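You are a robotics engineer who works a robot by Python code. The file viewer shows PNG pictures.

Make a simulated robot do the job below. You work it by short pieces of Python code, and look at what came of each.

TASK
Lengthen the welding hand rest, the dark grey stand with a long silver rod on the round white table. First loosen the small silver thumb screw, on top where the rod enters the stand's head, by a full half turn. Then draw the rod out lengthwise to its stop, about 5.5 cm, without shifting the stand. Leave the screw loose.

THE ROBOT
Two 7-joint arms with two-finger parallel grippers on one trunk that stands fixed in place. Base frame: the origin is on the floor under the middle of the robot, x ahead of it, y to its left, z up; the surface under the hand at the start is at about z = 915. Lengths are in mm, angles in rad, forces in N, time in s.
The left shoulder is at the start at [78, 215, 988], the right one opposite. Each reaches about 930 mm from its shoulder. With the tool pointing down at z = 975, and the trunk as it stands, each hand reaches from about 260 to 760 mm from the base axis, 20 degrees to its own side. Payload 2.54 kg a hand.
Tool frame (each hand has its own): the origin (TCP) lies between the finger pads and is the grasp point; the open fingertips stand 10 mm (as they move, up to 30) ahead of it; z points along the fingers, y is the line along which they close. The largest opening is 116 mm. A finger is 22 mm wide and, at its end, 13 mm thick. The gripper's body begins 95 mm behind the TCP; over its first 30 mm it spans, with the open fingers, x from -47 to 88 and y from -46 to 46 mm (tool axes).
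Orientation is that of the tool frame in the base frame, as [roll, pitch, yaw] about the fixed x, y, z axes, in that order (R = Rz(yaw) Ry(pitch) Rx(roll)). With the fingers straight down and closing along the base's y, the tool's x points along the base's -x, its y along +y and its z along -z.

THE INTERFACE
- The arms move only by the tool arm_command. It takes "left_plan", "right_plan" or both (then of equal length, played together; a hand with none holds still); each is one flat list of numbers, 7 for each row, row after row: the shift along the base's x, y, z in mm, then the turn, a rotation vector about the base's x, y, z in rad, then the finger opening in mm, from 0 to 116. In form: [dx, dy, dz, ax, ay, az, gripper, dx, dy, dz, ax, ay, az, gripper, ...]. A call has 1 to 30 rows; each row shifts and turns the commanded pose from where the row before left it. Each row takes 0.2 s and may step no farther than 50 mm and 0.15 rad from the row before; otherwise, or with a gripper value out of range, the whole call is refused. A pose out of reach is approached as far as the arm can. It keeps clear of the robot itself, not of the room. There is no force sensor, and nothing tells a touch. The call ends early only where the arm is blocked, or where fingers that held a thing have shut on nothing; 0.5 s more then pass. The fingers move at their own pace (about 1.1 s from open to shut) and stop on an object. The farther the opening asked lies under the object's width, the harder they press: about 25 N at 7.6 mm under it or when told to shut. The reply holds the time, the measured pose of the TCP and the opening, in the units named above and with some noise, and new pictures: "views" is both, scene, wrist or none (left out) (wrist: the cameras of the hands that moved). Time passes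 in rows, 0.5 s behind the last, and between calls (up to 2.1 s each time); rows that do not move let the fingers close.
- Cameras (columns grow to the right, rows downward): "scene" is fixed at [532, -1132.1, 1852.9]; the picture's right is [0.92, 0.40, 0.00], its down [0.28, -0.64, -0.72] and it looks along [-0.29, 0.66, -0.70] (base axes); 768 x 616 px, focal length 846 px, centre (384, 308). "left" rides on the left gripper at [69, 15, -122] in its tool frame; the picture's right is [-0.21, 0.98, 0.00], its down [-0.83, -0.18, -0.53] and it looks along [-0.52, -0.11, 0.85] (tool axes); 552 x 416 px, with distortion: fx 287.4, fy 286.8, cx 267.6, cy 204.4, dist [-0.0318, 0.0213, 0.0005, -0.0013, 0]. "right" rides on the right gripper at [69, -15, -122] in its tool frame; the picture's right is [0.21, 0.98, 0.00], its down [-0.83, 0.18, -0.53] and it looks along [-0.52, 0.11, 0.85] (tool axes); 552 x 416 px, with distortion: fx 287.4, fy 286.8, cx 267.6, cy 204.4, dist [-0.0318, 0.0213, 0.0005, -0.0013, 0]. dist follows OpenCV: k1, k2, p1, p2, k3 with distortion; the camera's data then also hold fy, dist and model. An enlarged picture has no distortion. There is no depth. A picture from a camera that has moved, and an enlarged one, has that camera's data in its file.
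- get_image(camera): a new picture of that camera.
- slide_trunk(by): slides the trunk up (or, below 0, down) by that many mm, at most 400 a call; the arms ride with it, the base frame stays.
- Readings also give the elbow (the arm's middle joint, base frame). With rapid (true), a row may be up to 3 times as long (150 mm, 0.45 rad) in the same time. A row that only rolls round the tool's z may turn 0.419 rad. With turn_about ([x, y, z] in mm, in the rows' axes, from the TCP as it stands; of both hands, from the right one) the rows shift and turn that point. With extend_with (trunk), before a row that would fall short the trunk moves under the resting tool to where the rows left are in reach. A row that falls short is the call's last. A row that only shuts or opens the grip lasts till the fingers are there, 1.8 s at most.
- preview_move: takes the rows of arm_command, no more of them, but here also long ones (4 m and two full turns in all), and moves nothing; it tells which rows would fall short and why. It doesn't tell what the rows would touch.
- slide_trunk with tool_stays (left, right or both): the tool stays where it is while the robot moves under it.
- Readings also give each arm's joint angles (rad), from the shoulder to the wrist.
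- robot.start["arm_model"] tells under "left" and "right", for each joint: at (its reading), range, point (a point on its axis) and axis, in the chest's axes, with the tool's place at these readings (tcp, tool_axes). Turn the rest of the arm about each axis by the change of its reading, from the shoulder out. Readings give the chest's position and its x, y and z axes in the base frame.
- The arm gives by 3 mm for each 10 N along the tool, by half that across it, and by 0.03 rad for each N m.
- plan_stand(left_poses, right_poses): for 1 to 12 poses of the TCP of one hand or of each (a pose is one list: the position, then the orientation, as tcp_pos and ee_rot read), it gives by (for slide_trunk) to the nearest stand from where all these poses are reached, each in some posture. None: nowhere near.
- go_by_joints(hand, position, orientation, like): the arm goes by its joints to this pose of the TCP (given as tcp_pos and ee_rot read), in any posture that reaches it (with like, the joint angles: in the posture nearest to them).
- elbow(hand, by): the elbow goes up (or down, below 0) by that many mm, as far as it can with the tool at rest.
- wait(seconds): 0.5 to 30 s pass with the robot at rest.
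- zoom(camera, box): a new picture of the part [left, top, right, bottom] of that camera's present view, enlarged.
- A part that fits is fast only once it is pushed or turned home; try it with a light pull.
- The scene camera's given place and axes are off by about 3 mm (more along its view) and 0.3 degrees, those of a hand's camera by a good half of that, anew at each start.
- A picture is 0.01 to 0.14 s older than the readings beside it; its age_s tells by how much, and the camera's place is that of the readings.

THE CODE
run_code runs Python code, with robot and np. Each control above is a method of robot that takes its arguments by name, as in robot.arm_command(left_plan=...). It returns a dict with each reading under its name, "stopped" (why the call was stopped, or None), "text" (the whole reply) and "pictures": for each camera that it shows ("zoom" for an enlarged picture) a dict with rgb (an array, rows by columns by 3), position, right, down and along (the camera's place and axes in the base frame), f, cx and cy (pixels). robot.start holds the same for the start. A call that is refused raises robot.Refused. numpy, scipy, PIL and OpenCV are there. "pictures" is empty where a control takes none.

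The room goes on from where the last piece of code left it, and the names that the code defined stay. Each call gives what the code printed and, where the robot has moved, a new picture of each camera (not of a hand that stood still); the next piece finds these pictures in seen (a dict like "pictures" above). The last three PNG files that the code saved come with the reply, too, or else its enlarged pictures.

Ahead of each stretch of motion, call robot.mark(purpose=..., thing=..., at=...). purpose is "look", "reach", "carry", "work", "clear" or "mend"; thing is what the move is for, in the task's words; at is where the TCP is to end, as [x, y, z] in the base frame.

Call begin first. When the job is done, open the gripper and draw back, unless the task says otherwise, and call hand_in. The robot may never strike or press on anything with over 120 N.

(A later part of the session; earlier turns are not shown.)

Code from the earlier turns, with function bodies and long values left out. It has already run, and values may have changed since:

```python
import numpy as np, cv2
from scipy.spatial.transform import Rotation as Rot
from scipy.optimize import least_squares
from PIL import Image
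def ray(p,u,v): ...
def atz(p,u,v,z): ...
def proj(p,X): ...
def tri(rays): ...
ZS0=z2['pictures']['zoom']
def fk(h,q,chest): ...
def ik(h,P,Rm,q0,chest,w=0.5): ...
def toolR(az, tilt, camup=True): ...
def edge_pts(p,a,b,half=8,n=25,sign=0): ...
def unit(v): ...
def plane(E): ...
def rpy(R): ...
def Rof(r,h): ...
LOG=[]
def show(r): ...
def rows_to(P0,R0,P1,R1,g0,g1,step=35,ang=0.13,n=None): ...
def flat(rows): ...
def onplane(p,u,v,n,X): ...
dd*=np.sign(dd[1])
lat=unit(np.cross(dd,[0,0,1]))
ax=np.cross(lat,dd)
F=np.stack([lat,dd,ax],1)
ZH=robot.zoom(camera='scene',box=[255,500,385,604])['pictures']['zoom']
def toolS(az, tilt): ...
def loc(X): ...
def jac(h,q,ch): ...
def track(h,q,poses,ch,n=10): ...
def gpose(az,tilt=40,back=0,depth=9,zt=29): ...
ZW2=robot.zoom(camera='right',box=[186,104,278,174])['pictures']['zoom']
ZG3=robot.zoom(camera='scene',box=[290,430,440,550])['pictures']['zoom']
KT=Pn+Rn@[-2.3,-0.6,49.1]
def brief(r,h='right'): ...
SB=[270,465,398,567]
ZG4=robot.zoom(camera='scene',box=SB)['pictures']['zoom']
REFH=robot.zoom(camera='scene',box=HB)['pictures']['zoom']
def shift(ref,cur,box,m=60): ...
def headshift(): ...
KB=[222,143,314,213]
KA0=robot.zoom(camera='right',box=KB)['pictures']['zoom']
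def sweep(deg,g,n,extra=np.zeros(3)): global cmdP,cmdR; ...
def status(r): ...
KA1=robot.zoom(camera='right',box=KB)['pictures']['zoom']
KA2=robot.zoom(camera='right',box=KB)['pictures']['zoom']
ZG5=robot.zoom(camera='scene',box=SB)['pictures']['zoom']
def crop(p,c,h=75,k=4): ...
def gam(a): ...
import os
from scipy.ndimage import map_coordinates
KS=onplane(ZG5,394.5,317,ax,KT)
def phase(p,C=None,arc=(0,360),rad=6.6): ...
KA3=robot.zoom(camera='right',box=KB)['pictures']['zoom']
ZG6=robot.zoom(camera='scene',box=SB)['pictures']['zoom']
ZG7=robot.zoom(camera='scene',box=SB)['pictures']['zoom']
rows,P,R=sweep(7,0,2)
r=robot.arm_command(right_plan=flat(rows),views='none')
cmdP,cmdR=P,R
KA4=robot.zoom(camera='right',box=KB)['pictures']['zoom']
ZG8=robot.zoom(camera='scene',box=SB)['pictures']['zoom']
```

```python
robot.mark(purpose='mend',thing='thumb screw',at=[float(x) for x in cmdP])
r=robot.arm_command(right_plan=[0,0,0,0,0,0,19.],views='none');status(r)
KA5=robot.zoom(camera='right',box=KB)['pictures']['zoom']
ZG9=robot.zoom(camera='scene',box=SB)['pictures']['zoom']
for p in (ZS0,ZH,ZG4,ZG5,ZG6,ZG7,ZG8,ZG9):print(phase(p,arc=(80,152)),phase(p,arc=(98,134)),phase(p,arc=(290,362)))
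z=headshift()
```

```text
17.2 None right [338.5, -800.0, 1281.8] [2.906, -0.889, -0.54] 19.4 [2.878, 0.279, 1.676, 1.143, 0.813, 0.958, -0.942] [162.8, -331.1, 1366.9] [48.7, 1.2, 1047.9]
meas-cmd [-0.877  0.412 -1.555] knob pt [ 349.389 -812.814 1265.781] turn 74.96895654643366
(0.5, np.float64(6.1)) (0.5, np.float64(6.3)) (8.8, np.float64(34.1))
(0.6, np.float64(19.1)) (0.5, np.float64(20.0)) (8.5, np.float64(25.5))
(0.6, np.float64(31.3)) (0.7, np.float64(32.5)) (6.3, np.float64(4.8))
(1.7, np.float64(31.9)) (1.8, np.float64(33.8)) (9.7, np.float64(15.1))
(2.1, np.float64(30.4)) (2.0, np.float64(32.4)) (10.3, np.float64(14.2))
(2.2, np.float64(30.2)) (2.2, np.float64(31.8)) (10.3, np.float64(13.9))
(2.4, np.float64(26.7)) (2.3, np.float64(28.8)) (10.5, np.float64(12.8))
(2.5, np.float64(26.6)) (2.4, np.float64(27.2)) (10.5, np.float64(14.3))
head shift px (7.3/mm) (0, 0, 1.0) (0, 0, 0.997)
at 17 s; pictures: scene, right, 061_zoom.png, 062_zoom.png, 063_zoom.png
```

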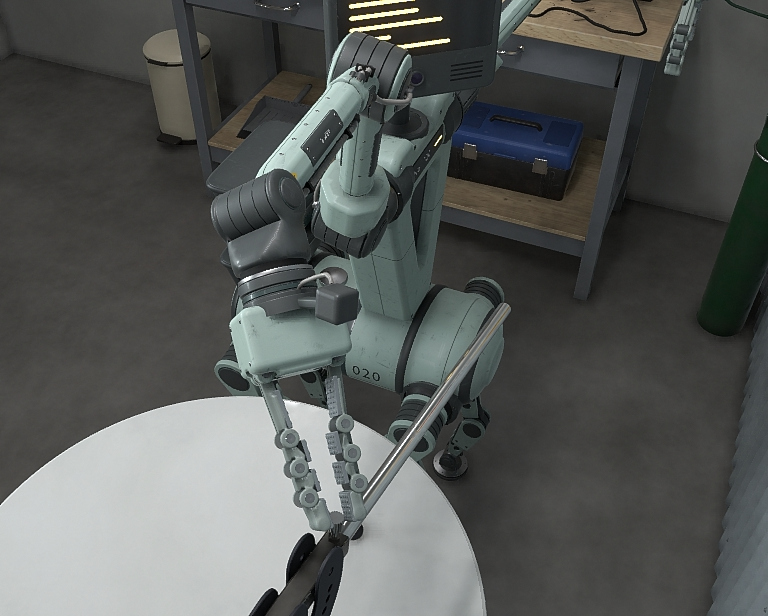

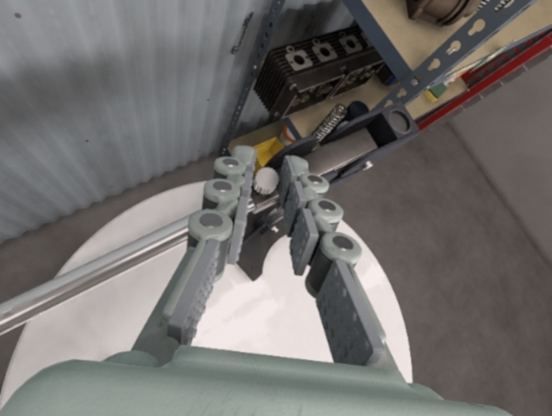

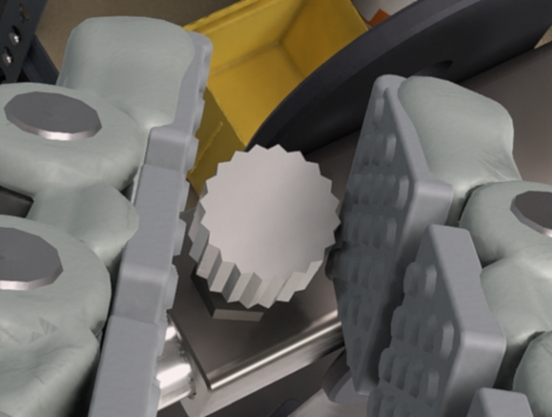

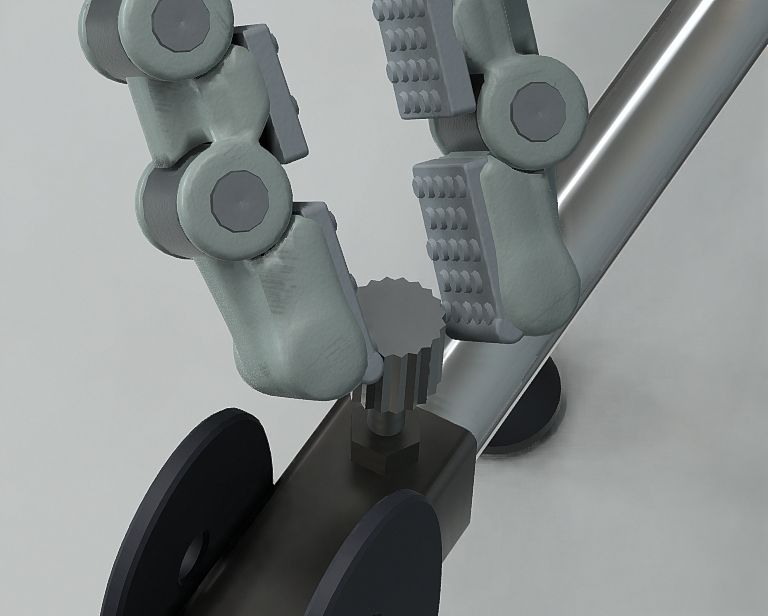

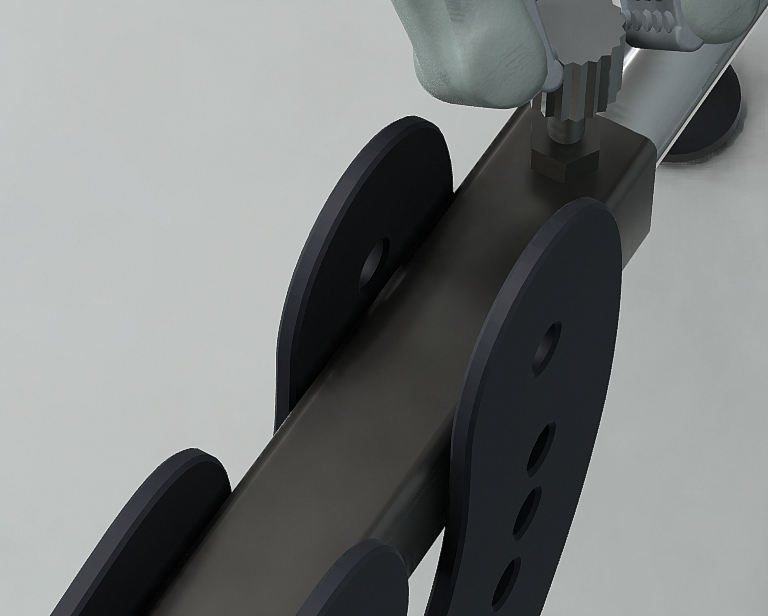

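```python
print(sorted(os.listdir('pics')))
def enh(a,k=8):
    a=cv2.GaussianBlur(a.astype(np.float32),(0,0),0.6)
    lo,hi=np.percentile(a,[2,98]);a=np.clip((a-lo)/(hi-lo),0,1)*255
    return cv2.resize(a,None,fx=k,fy=k,interpolation=cv2.INTER_CUBIC).clip(0,255).astype(np.uint8)
def patch(p,C,hw=5,hh=5,res=0.04):
    u=np.arange(-hw,hw,res);v=np.arange(-hh,hh,res);U,V=np.meshgrid(u,v)
    pts=C+U.reshape(-1,1)*p['right']+V.reshape(-1,1)*p['down'];uv=proj(p,pts).astype(np.float32)
    return cv2.remap(p['rgb'],uv[:,0].reshape(U.shape),uv[:,1].reshape(U.shape),cv2.INTER_CUBIC)
ims=[enh(patch(p,KS-19*ax,4,4,0.025),1) for p in (ZS0,ZH,ZG3,ZG4,ZG5,ZG6,ZG8,ZG9)]
Image.fromarray(np.vstack([np.hstack(ims[:4]),np.hstack(ims[4:])])).save('a.png')
def hp(p,c):
    a=crop(p,c,90,1).astype(np.float32)
    g=a.mean(2);h=cv2.GaussianBlur(g,(0,0),0.9)-cv2.GaussianBlur(g,(0,0),4)
    ch_=cv2.GaussianBlur((a[...,0]+a[...,2])/2-a[...,1],(0,0),1.2)
    f=lambda x:cv2.resize(np.clip(x,0,255).astype(np.uint8),None,fx=2,fy=2,interpolation=cv2.INTER_CUBIC)
    return np.vstack([f(128+30*h),f(128+25*ch_)])
Image.fromarray(np.hstack([hp(p,(279,225)) for p in (KA0,KA1,KA2,KA3,KA4)])).save('b.png')
```

```text
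['000_left.json', '000_left.png', '000_right.json', '000_right.png', '000_scene.json', '000_scene.png', '001_left.json', '001_left.png', '001_right.json', '001_right.png', '001_scene.json', '001_scene.png', '002_zoom.json', '002_zoom.png', '003_zoom.json', '003_zoom.png', '004_zoom.json', '004_zoom.png', '005_zoom.json', '005_zoom.png', '006_zoom.json', '006_zoom.png', '007_zoom.json', '007_zoom.png', '009_left.json', '009_left.png', '009_right.json', '009_right.png', '009_scene.json', '009_scene.png', '011_right.json', '011_right.png', '012_left.json', '012_left.png', '012_right.json', '012_right.png', '012_scene.json', '012_scene.png', '013_zoom.json', '013_zoom.png', '014_zoom.json', '014_zoom.png', '015_zoom.json', '015_zoom.png', '016_zoom.json', '016_zoom.png', '018_left.json', '018_left.png', '018_right.json', '018_right.png', '018_scene.json', '018_scene.png', '019_zoom.json', '019_zoom.png', '020_zoom.json', '020_zoom.png', '021_zoom.json', '021_zoom.png', '023_zoom.json', '023_zoom.png', '024_zoom.json', '024_zoom.png', '025_left.json', '025_left.png', '025_right.json', '025_right.png', '025_scene.json', '025_scene.png', '026_right.json', '026_right.png', '027_right.json', '027_right.png', '028_right.json', '028_right.png', '029_right.json', '029_right.png', '031_zoom.json', '031_zoom.png', '032_zoom.json', '032_zoom.png', '033_left.json', '033_left.png', '033_right.json', '033_right.png', '033_scene.json', '033_scene.png', '034_zoom.json', '034_zoom.png', '036_zoom.json', '036_zoom.png', '037_zoom.json', '037_zoom.png', '038_left.json', '038_left.png', '038_right.json', '038_right.png', '038_scene.json', '038_scene.png', '041_zoom.json', '041_zoom.png', '042_zoom.json', '042_zoom.png', '043_left.json', '043_left.png', '043_right.json', '043_right.png', '043_scene.json',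 '043_scene.png', '045_zoom.json', '045_zoom.png', '046_zoom.json', '046_zoom.png', '047_zoom.json', '047_zoom.png', '048_left.json', '048_left.png', '048_right.json', '048_right.png', '048_scene.json', '048_scene.png', '050_zoom.json', '050_zoom.png', '051_zoom.json', '051_zoom.png', '052_left.json', '052_left.png', '052_right.json', '052_right.png', '052_scene.json', '052_scene.png', '054_zoom.json', '054_zoom.png', '056_zoom.json', '056_zoom.png', '057_zoom.json', '057_zoom.png', '058_zoom.json', '058_zoom.png', '059_left.json', '059_left.png', '059_right.json', '059_right.png', '059_scene.json', '059_scene.png', '061_zoom.json', '061_zoom.png', '062_zoom.json', '062_zoom.png', '063_zoom.json', '063_zoom.png', '064_left.json', '064_left.png', '064_right.json', '064_right.png', '064_scene.json', '064_scene.png']
at 17 s; pictures: a.png, b.png
```

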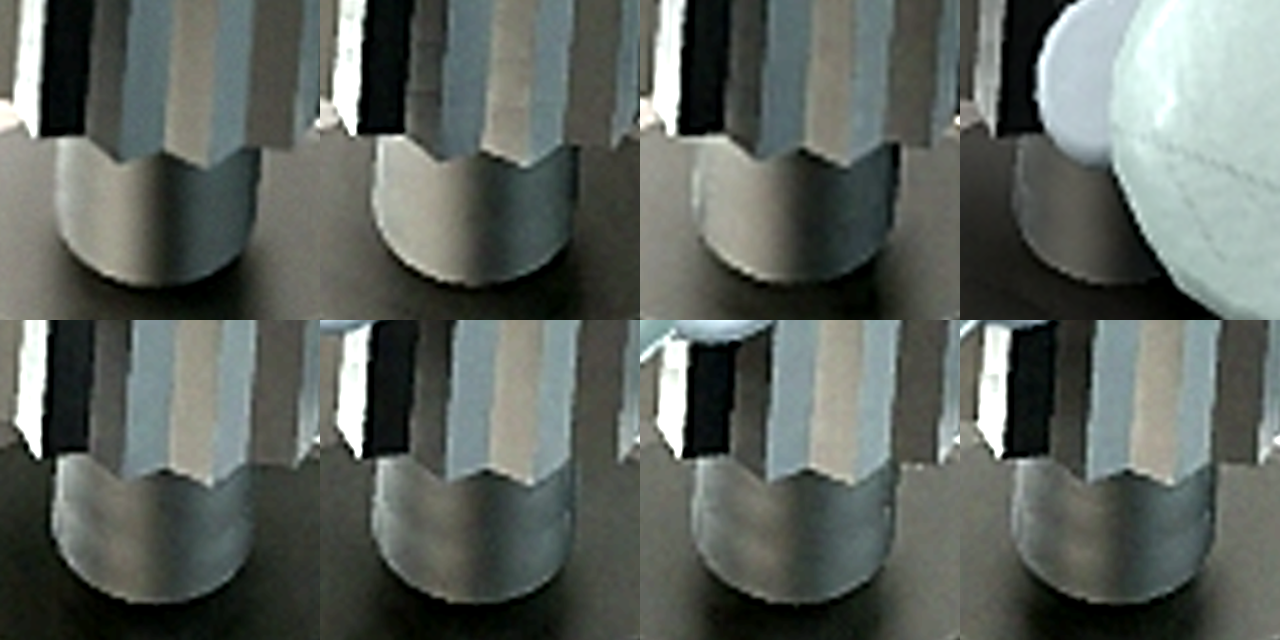

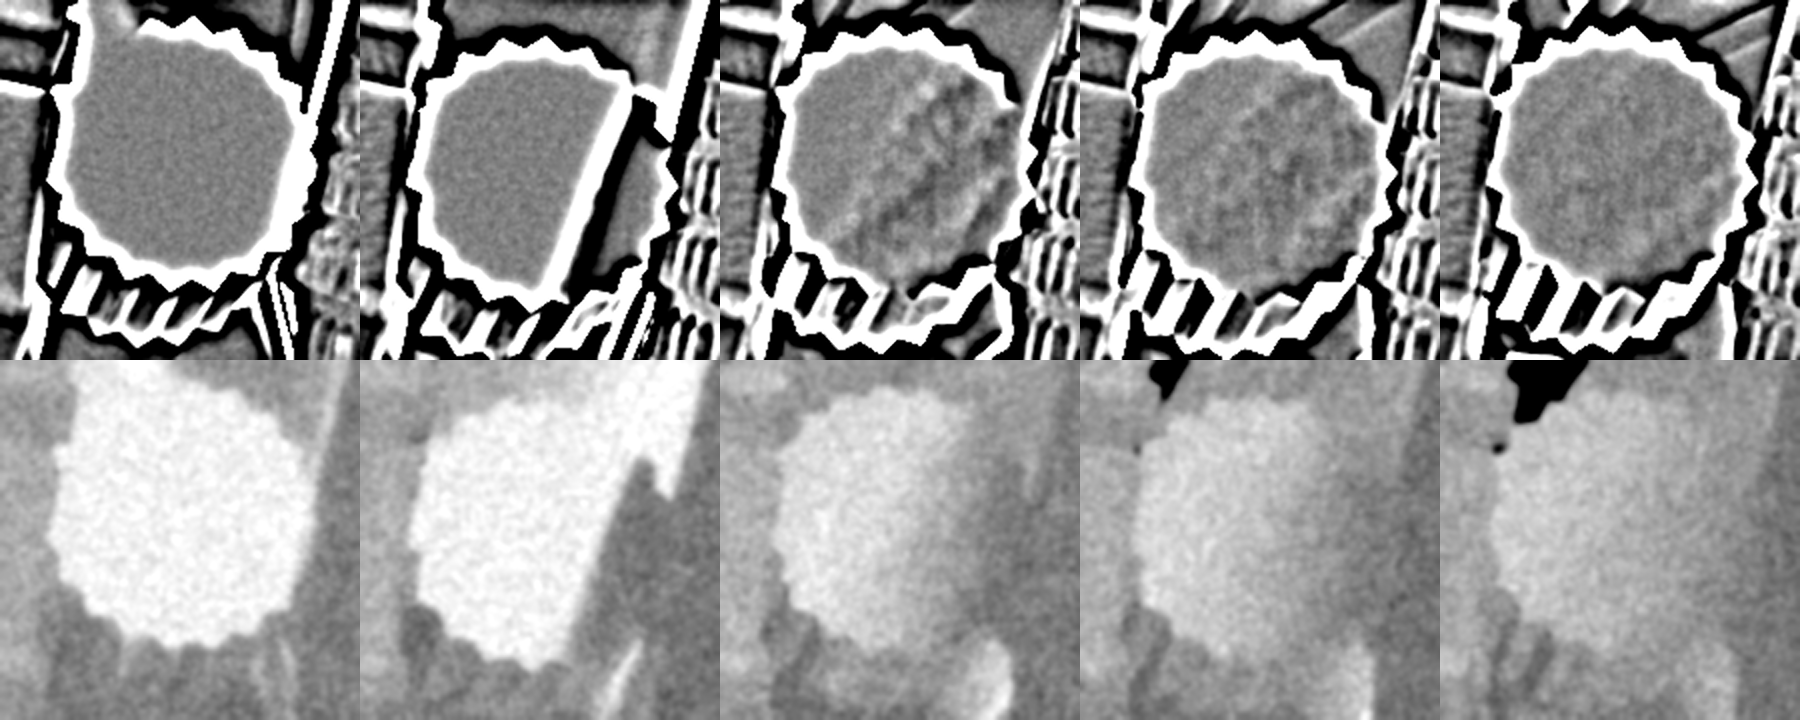

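```python
ims=[];ims2=[]
for n in ('034','037','042','046','058'):
    p=dict(REFH);p['rgb']=np.array(Image.open(f'pics/{n}_zoom.png').convert('RGB'))
    a=patch(p,KS-19*ax,3.5,3.5,0.02);ims.append(enh(a,1))
    g=a.astype(np.float32).mean(2);g=np.log(g+5)
    h=cv2.GaussianBlur(g,(0,0),sigmaX=9,sigmaY=4)-cv2.GaussianBlur(g,(0,0),sigmaX=9,sigmaY=16)
    ims2.append(np.repeat(np.clip(128+2000*h,0,255).astype(np.uint8)[...,None],3,2))
Image.fromarray(np.vstack([np.hstack(ims),np.hstack(ims2)])).save('a.png')
ims=[]
for n in ('034','037','042','046','058'):
    a=np.array(Image.open(f'pics/{n}_zoom.png').convert('RGB'))[0:150,510:630];ims.append(gam(cv2.resize(a,None,fx=3,fy=3,interpolation=cv2.INTER_CUBIC)))
Image.fromarray(np.hstack(ims)).save('b.png')
```

```text
at 17 s; pictures: a.png, b.png
```

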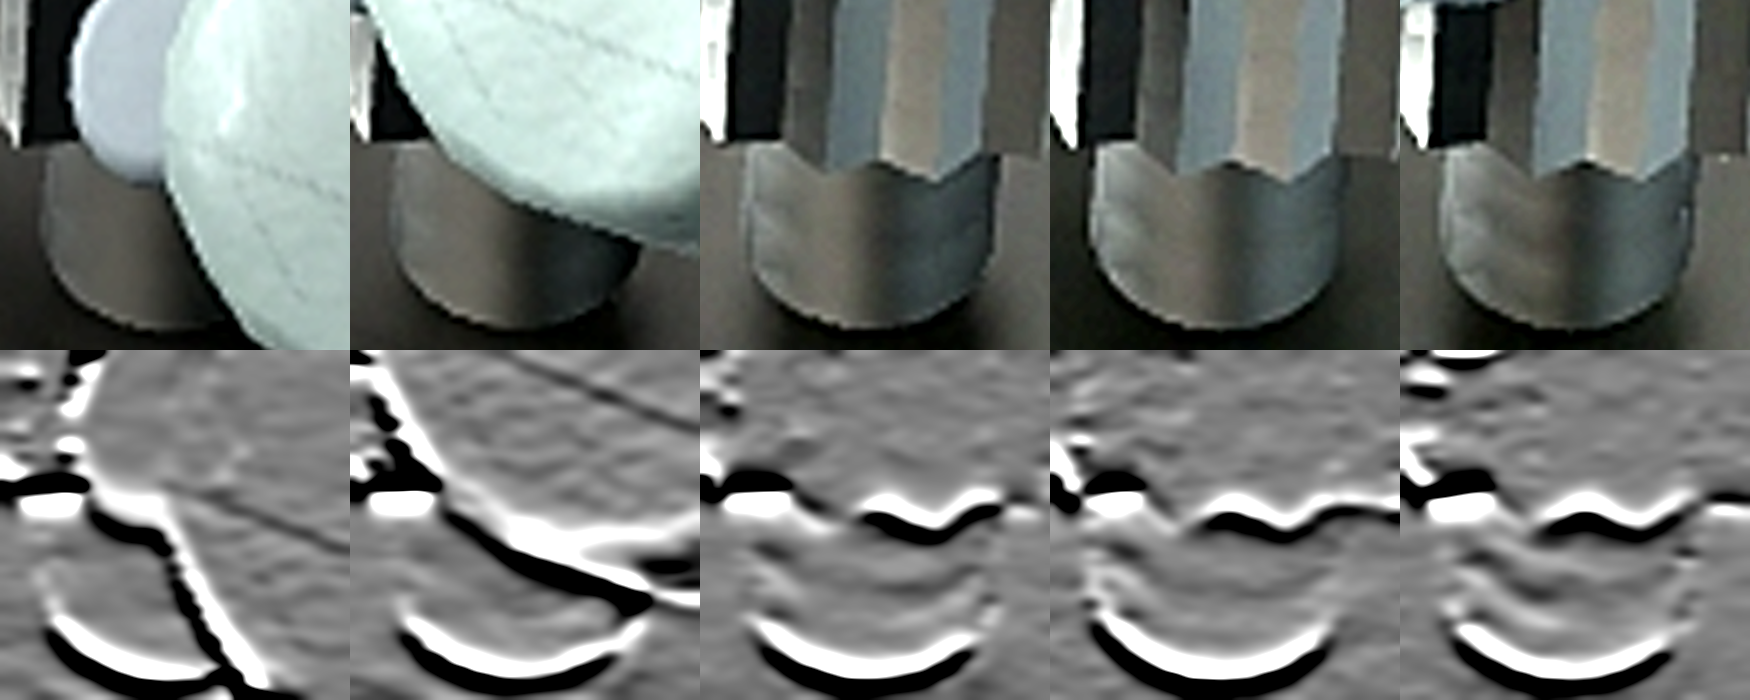

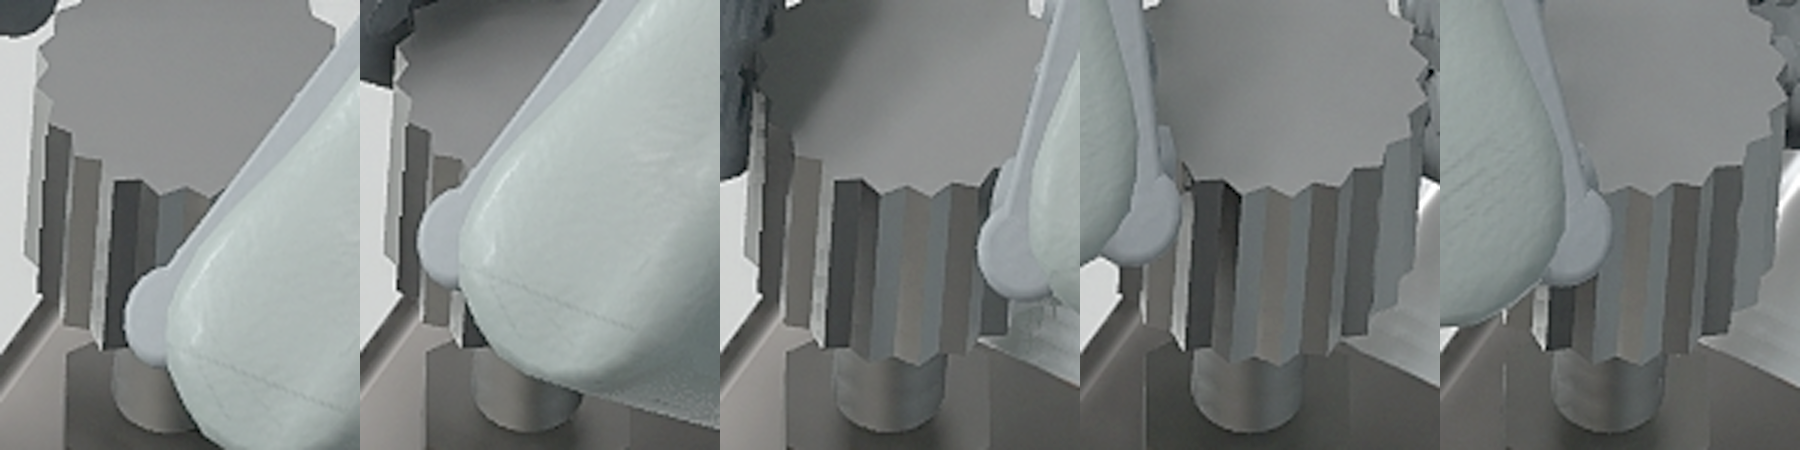

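```python
def phase2(p,arc,rads=(6.45,6.6,6.75),C=None):
    C=KS if C is None else C
    th=np.radians(np.arange(arc[0],arc[1],0.25));c=0
    for rad in rads:
        pts=C+rad*(np.outer(np.cos(th),lat)+np.outer(np.sin(th),dd));uv=proj(p,pts)
        v=map_coordinates(p['rgb'].astype(float).mean(2),[uv[:,1],uv[:,0]],order=3);v-=v.mean()
        c+=(-v*np.exp(20j*th)).mean()
    return round(float(np.degrees(np.angle(c))/20%18),2)
for n in ('034','037','042','046','058','063'):
    p=dict(REFH);p['rgb']=np.array(Image.open(f'pics/{n}_zoom.png').convert('RGB'))
    g=p['rgb'].astype(float)
    # colour edge of a front flute, averaged down the flute
    prof=np.mean([map_coordinates(g[...,2],[np.full(300,y),np.arange(300)*0.1+550-(y-85)*0.05],order=3) for y in range(72,108)],0)
    gr=np.gradient(prof);i=gr.argmax();w=np.clip(gr[max(i-20,0):i+20],0,None)
    print(n,phase2(p,(290,344)),round(550+0.1*(np.arange(max(i-20,0),min(i+20,300))*w).sum()/w.sum(),2))
for t,p in zip((0,4,7.6,8.6,13,14.3,14.7,15.6,17.2),(ZS0,ZH,ZG3,ZG4,ZG5,ZG6,ZG7,ZG8,ZG9)):print(t,phase2(p,(98,134)),phase2(p,(80,134)))
for r_ in LOG+[r]:print(r_['time'],r_['chest position'],r_['chest axes'][1],r_['left_tcp_pos'],r_['right_width'])
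```

```text
034 6.45 552.62
037 15.02 551.33
042 8.01 561.69
046 9.86 562.07
058 10.63 562.38
063 10.55 562.56
0 0.45 0.36
4 0.6 0.68
7.6 0.7 0.81
8.6 0.69 0.66
13 1.83 1.83
14.3 2.17 2.18
14.7 2.24 2.25
15.6 2.46 2.55
17.2 2.52 2.51
4.0 [48.3, -0.2, 1046.6] [0.0, 1.0, -0.0001] [467.5, 215.2, 1203.4] 116.0
5.7 [48.3, -0.2, 1047.1] [0.0, 1.0, 0.0] [467.5, 215.1, 1203.4] 116.0
7.6 [48.2, -0.1, 1047.1] [0.0, 1.0, -0.0001] [467.4, 215.3, 1203.5] 23.6
8.6 [48.3, -0.3, 1047.1] [0.0, 1.0, 0.0001] [467.5, 215.1, 1203.5] 23.6
9.3 [48.2, -0.2, 1047.1] [0.0, 1.0, 0.0] [467.5, 215.2, 1203.5] 13.6
11.3 [46.7, 0.2, 1046.5] [0.0, 1.0, 0.0004] [467.1, 214.8, 1203.8] 13.6
13.0 [47.1, 0.3, 1046.4] [0.0, 1.0, 0.0002] [467.6, 214.9, 1203.5] 13.4
14.3 [48.4, 0.4, 1048.5] [0.0, 1.0, 0.0006] [467.9, 214.2, 1205.4] 13.8
15.6 [48.1, -0.8, 1047.7] [0.0, 1.0, 0.0005] [467.9, 214.4, 1205.3] 13.8
17.2 [48.7, 1.2, 1047.9] [0.0, 1.0, -0.0003] [466.1, 214.7, 1204.8] 19.4
at 17 s; pictures: none, as the robot has not moved
```

```python
KC=np.array([350.4,-812.9,1266.6])   # knob top as the commanded poses see it
def kpose(az,tilt,ktool):
    Rm=toolS(az,tilt);return KC-Rm@np.array(ktool,float),Rm
def rows_through(poses,gs):
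    rows=[];P,R=cmdP,cmdR
    for (P2,R2),g in zip(poses,gs):
        rows.append(np.r_[P2-P,Rot.from_matrix(R2@R.T).as_rotvec(),g]);P,R=P2,R2
    return rows,P,R
k0=np.array([-2.4,0,23.1]);k1=np.array([0.0,0,18.0])
azs=np.linspace(53,-22,12)[1:]
poses=[kpose(a,45,k0+(k1-k0)*np.clip((15-a)/37,0,1)) for a in azs]
rows,P,R=rows_through(poses,[19.]*11)
robot.mark(purpose='mend',thing='thumb screw',at=[float(x) for x in P])
r=robot.arm_command(right_plan=flat(rows),views='none');cmdP,cmdR=P,R;kt=k1;status(r);LOG.append(r)
KA6=robot.zoom(camera='right',box=KB)['pictures']['zoom']
ZG10=robot.zoom(camera='scene',box=SB)['pictures']['zoom'];print(phase2(ZG10,(98,134)),phase2(ZG10,(134,188)),phase2(ZG4,(134,188)))
z=headshift()
```

```text
19.8 None right [356.5, -798.6, 1278.7] [-3.019, -0.955, -2.119] 19.4 [2.159, 0.323, 1.131, 0.806, 0.752, 1.288, 0.649] [346.2, -340.1, 1234.8] [49.0, 1.5, 1048.1]
meas-cmd [0.4   0.71  1.765] knob pt [ 350.778 -812.193 1268.381] turn -0.03390370352560857
3.24 11.46 0.49
head shift px (7.3/mm) (0, 0, 1.0) (0, 0, 1.0)
at 20 s; pictures: scene, right, 066_zoom.png, 067_zoom.png, 068_zoom.png
```

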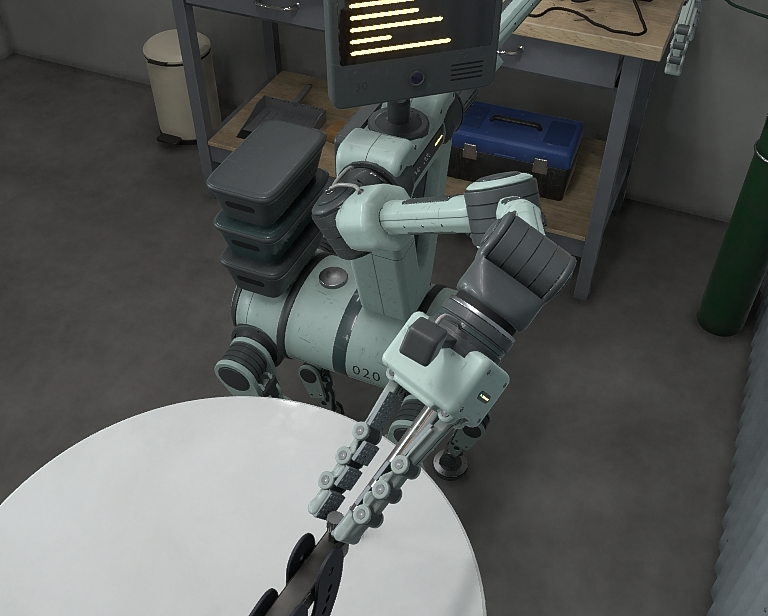

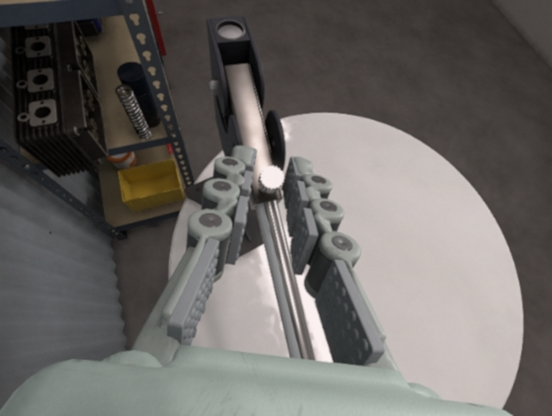

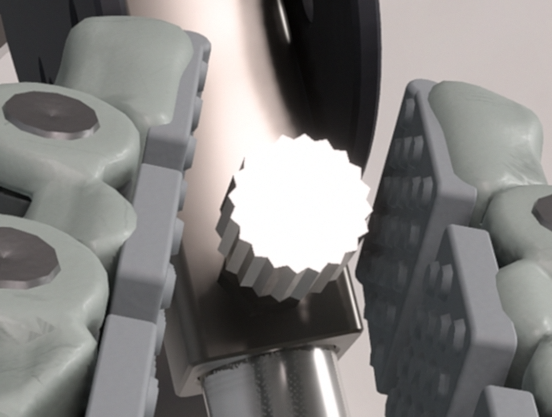

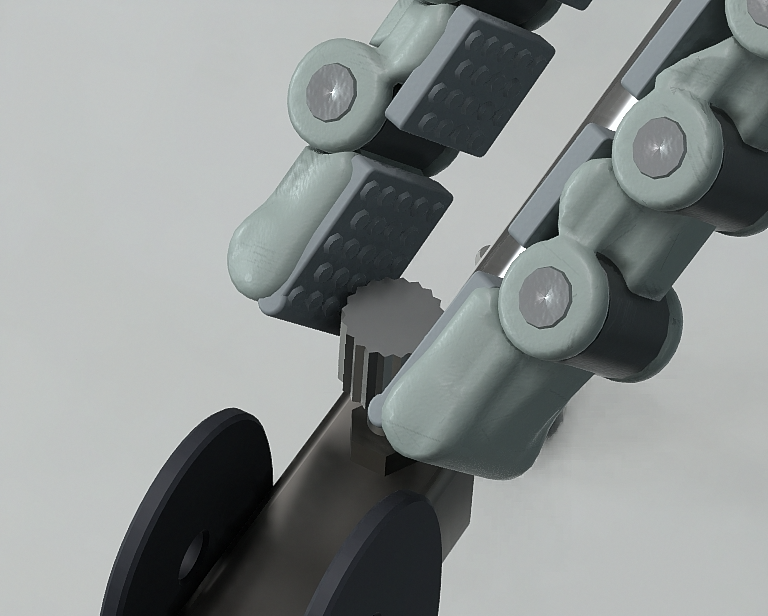

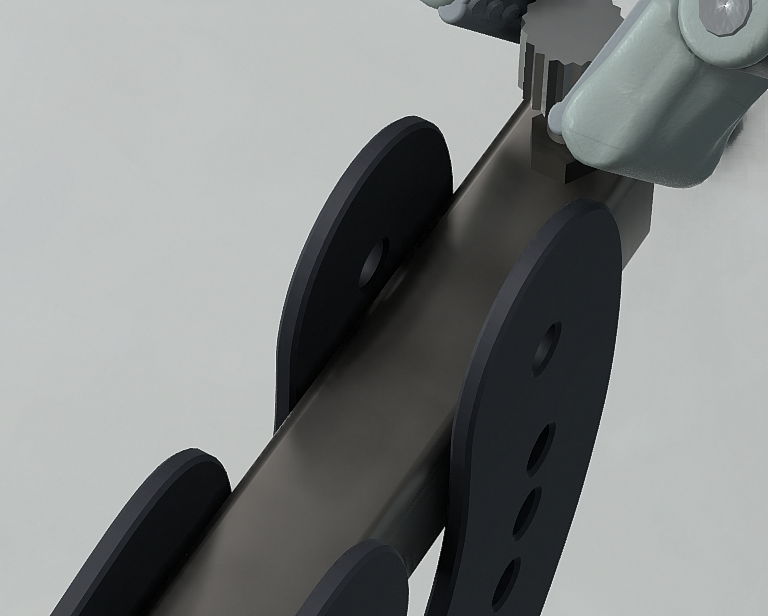

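```python
KM=np.array([349.5,-812.3,1265.5])  # knob top as the readings see it
def nudge(d,g,extra_rows=0):
    global cmdP
    d=np.array(d,float)
    r=robot.arm_command(right_plan=flat([np.r_[d,0,0,0,g]]+[np.r_[0,0,0,0,0,0,g]]*extra_rows),views='none');cmdP=cmdP+d;return r
r=nudge([-1.6,0.3,-2.6],19.);status(r)
KA7=robot.zoom(camera='right',box=KB)['pictures']['zoom']
ZG11=robot.zoom(camera='scene',box=SB)['pictures']['zoom']
```

```text
20.4 None right [355.4, -797.2, 1277.2] [-3.014, -0.96, -2.119] 19.8 [2.154, 0.312, 1.134, 0.834, 0.757, 1.269, 0.637] [348.8, -340.2, 1232.8] [47.9, 0.4, 1046.9]
meas-cmd [0.9   1.81  2.865] knob pt [ 349.733 -810.876 1266.961] turn 0.19460191915892844
at 20 s; pictures: scene, 071_zoom.png, 072_zoom.png
```

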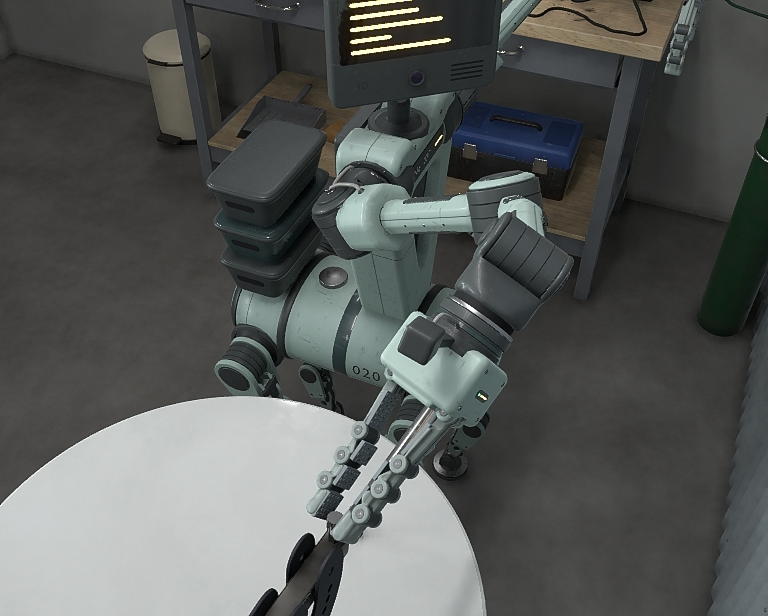

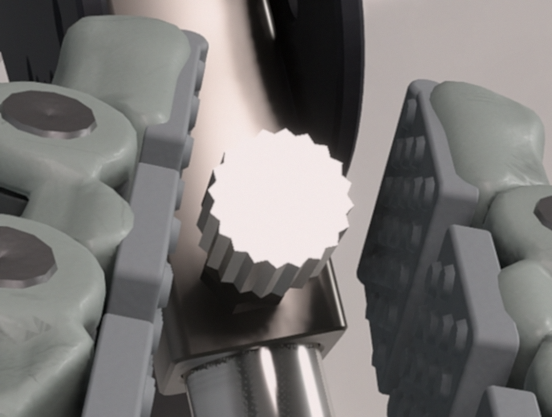

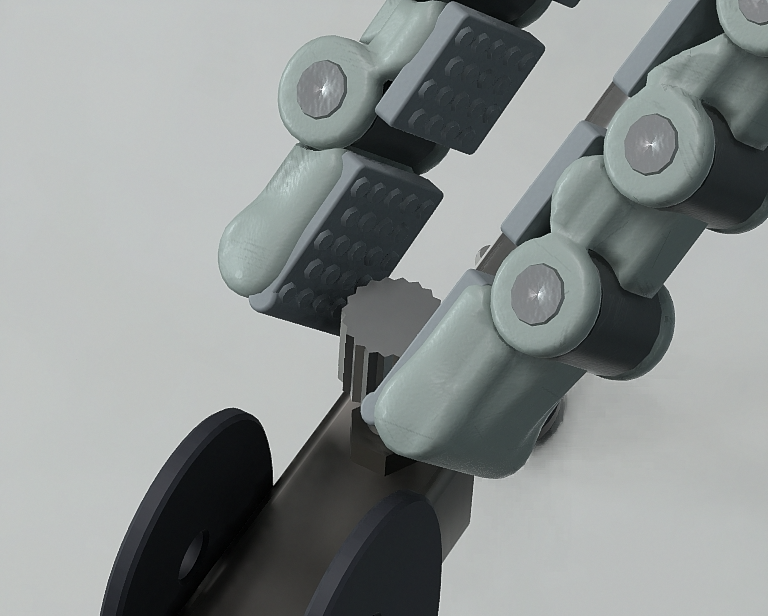

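```python
Pn=np.array(r['right_tcp_pos']);Rn=Rof(r,'right')
X,e=tri([ray(KA7,282,197),ray(ZG11,394,317)]);print('knob in tool',Rn.T@(X-Pn),e)
# plate half-widths from the hand picture (top of plates about 4 mm under the knob top)
K2=onplane(ZW2,277.5,197,ax,KS)
for uv in [(163,20),(188,20),(352,20),(379,20)]:print(F.T@(onplane(ZW2,*uv,ax,KS-6*ax)-K2))
for uv in [(175,285),(195,285),(345,287)]:print(F.T@(onplane(ZW2,*uv,ax,KS-28*ax)-K2))
for w in (11,11.5):
    pl=np.array([F.T@(onplane(ZH,*uv,lat,KS+w*lat)-KS) for uv in [(490,274),(470,280),(445,303),(410,352),(375,415),(357,475)]]+
     [F.T@(onplane(ZH,*uv,lat,KS-w*lat)-KS) for uv in [(357,262),(353,228),(335,207),(300,222),(260,265),(220,335),(199,400)]])
    f=least_squares(lambda c:np.hypot(pl[:,1]-c[0],pl[:,2]-c[1])-c[2],[-33,-23,20]);print(w,f.x,f.fun)
    print('holes',F.T@(onplane(ZH,279,338,lat,KS-w*lat)-KS),F.T@(onplane(ZH,451,421,lat,KS+(w+3)*lat)-KS))
PC=f.x
def plate_clear(P,R,g,K,full=False):
    th=np.radians(np.arange(-30,120,1.));res=[]
    xs=np.arange(-14.5,14.6,0.5) if full else np.r_[np.arange(-14.5,-11.2,.5),np.arange(11.5,14.6,.5)]
    pts=np.array([[x,PC[0]+PC[2]*np.cos(t),PC[1]+PC[2]*np.sin(t)] for x in xs for t in th])@F.T+K
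    q=(pts-P)@R
    for sg in (1,-1):
        c=np.array([0,sg*(g/2+6.5),0]);d=np.abs(q-c)-[11,6.5,29.7]
        res.append(round(float((np.linalg.norm(np.maximum(d,0),axis=1)+np.minimum(d.max(1),0)).min()),1))
    return res
for r_ in LOG[3:]+[r]:
    a=(np.array(r_['right_tcp_pos']),Rof(r_,'right'),r_['right_width'],KM)
    print(r_['time'],plate_clear(*a),plate_clear(*a,full=True))
```

```text
knob in tool [-2.233  0.172 20.121] [np.float64(1.396024289775601), np.float64(1.3960242897755164)]
[ 14.204 -27.821  -6.   ]
[ 10.919 -27.945  -6.   ]
[-11.033 -28.774  -6.   ]
[-14.715 -28.913  -6.   ]
[ 13.613   0.749 -28.   ]
[ 10.802   0.721 -28.   ]
[-10.613   0.814 -28.   ]
11 [-32.57  -23.764  21.069] [ 0.2   -0.762 -1.428 -1.871 -1.117 -2.964  1.006 -0.466 -0.387  0.789  2.569  3.121  1.31 ]
holes [-11.    -31.48  -21.389] [ 14.    -28.955 -24.869]
11.5 [-32.481 -24.607  21.838] [-0.181 -0.292 -0.289 -0.245  0.522 -1.738  1.154 -0.505 -0.833 -0.143  1.277  1.587 -0.315]
holes [-11.5   -30.591 -22.664] [ 14.5   -29.97  -23.415]
8.6 [15.7, 7.1] [15.7, 7.1]
9.3 [14.3, 7.0] [14.2, 7.0]
11.3 [8.1, 12.3] [8.1, 12.0]
13.0 [2.4, 15.9] [2.4, 15.9]
14.3 [1.6, 17.5] [1.6, 17.4]
15.6 [1.1, 19.1] [1.1, 19.0]
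19.8 [11.8, 4.2] [11.8, 4.2]
20.4 [12.2, 4.2] [12.2, 4.2]
at 20 s; pictures: none, as the robot has not moved
```

```python
robot.mark(purpose='work',thing='thumb screw',at=[float(x) for x in sweep(9,0,2)[1]])
kt=np.array([-1.6,0,20.4])
r=robot.arm_command(right_plan=[0,0,0,0,0,0,0.],views='none');status(r)
KA8=robot.zoom(camera='right',box=KB)['pictures']['zoom']
rows,P,R=sweep(8.5,0,1)
r=robot.arm_command(right_plan=flat(rows),views='none');cmdP,cmdR=P,R;status(r);LOG.append(r)
KA9=robot.zoom(camera='right',box=KB)['pictures']['zoom']
ZG12=robot.zoom(camera='scene',box=SB)['pictures']['zoom']
Image.fromarray(gam(np.hstack([crop(ZG11,(392,355),90),crop(ZG12,(392,355),90)]))).save('a.png')
Image.fromarray(np.hstack([crop(KA8,(279,215),120,3),crop(KA9,(279,215),120,3)])).save('b.png')
z=headshift()
```

```text
21.3 None right [355.8, -797.6, 1277.0] [-3.019, -0.959, -2.116] 13.4 [2.154, 0.314, 1.133, 0.829, 0.756, 1.274, 0.639] [346.3, -339.5, 1235.3] [47.9, 0.3, 1046.9]
meas-cmd [1.3   1.41  2.665] knob pt [ 349.814 -812.28  1264.062] turn 0.15507493514563306
22.0 None right [352.9, -798.5, 1276.1] [-3.064, -0.971, -1.937] 13.4 [2.176, 0.246, 1.183, 0.977, 0.796, 1.141, 0.443] [348.7, -321.3, 1246.3] [47.8, 0.1, 1046.9]
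meas-cmd [ 0.232 -0.206  1.876] knob pt [ 348.688 -813.898 1263.299] turn 8.450455243103038
head shift px (7.3/mm) (-1, -1, 1.0) (0, -1, 1.0)
at 22 s; pictures: scene, right, a.png, b.png
```

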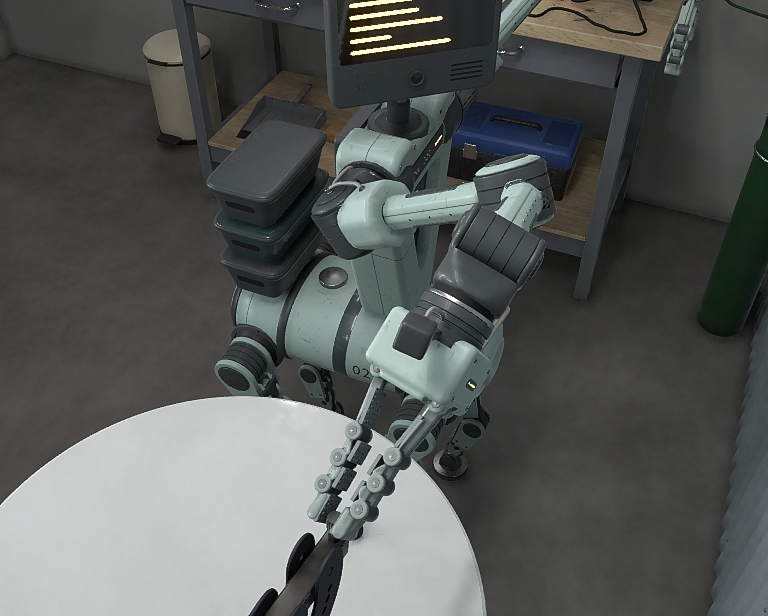

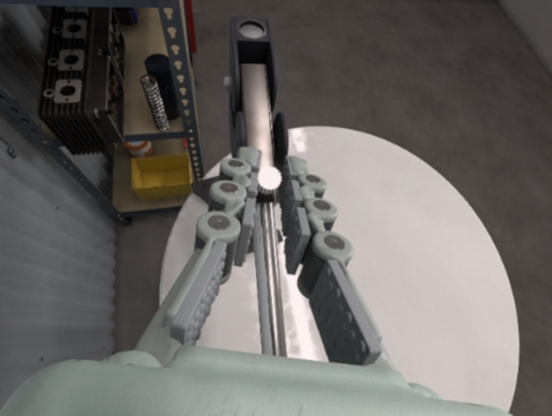

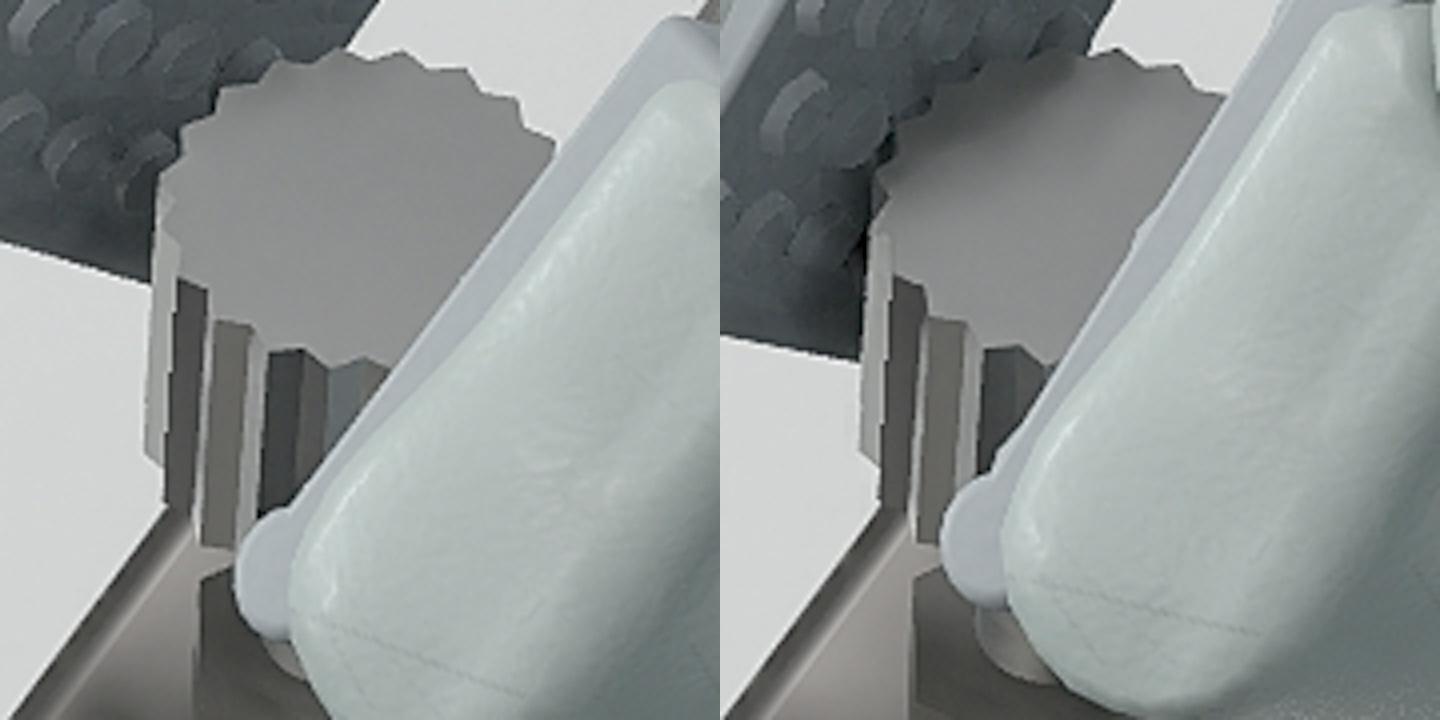

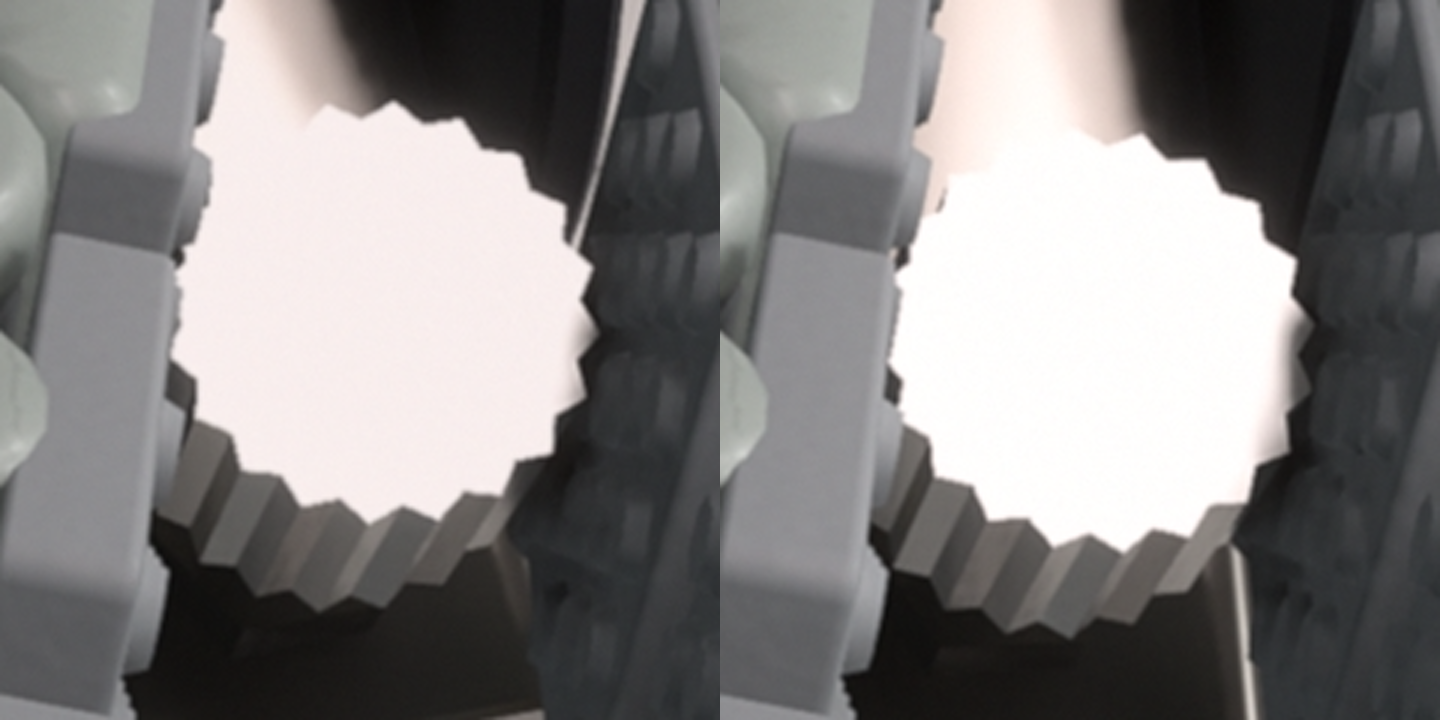

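```python
rows,P,R=sweep(-7,0,2)
robot.mark(purpose='mend',thing='thumb screw',at=[float(x) for x in P])
r=robot.arm_command(right_plan=flat(rows),views='none');cmdP,cmdR=P,R;status(r);LOG.append(r)
KA10=robot.zoom(camera='right',box=KB)['pictures']['zoom']
ZG13=robot.zoom(camera='scene',box=SB)['pictures']['zoom']
Image.fromarray(gam(np.hstack([crop(ZG12,(392,355),90),crop(ZG13,(392,355),90)]))).save('a.png')
Image.fromarray(np.hstack([crop(KA9,(279,215),120,3),crop(KA10,(279,215),120,3)])).save('b.png')
z=headshift()
```

```text
22.7 None right [354.7, -798.3, 1275.7] [-3.023, -0.967, -2.086] 13.4 [2.15, 0.297, 1.138, 0.871, 0.768, 1.237, 0.599] [347.2, -333.6, 1237.0] [47.2, 0.1, 1047.6]
meas-cmd [0.515 0.564 1.388] knob pt [ 349.032 -813.209 1262.882] turn 1.71961242613961
head shift px (7.3/mm) (-1, -1, 1.0) (0, -1, 1.0)
at 23 s; pictures: scene, right, a.png, b.png
```

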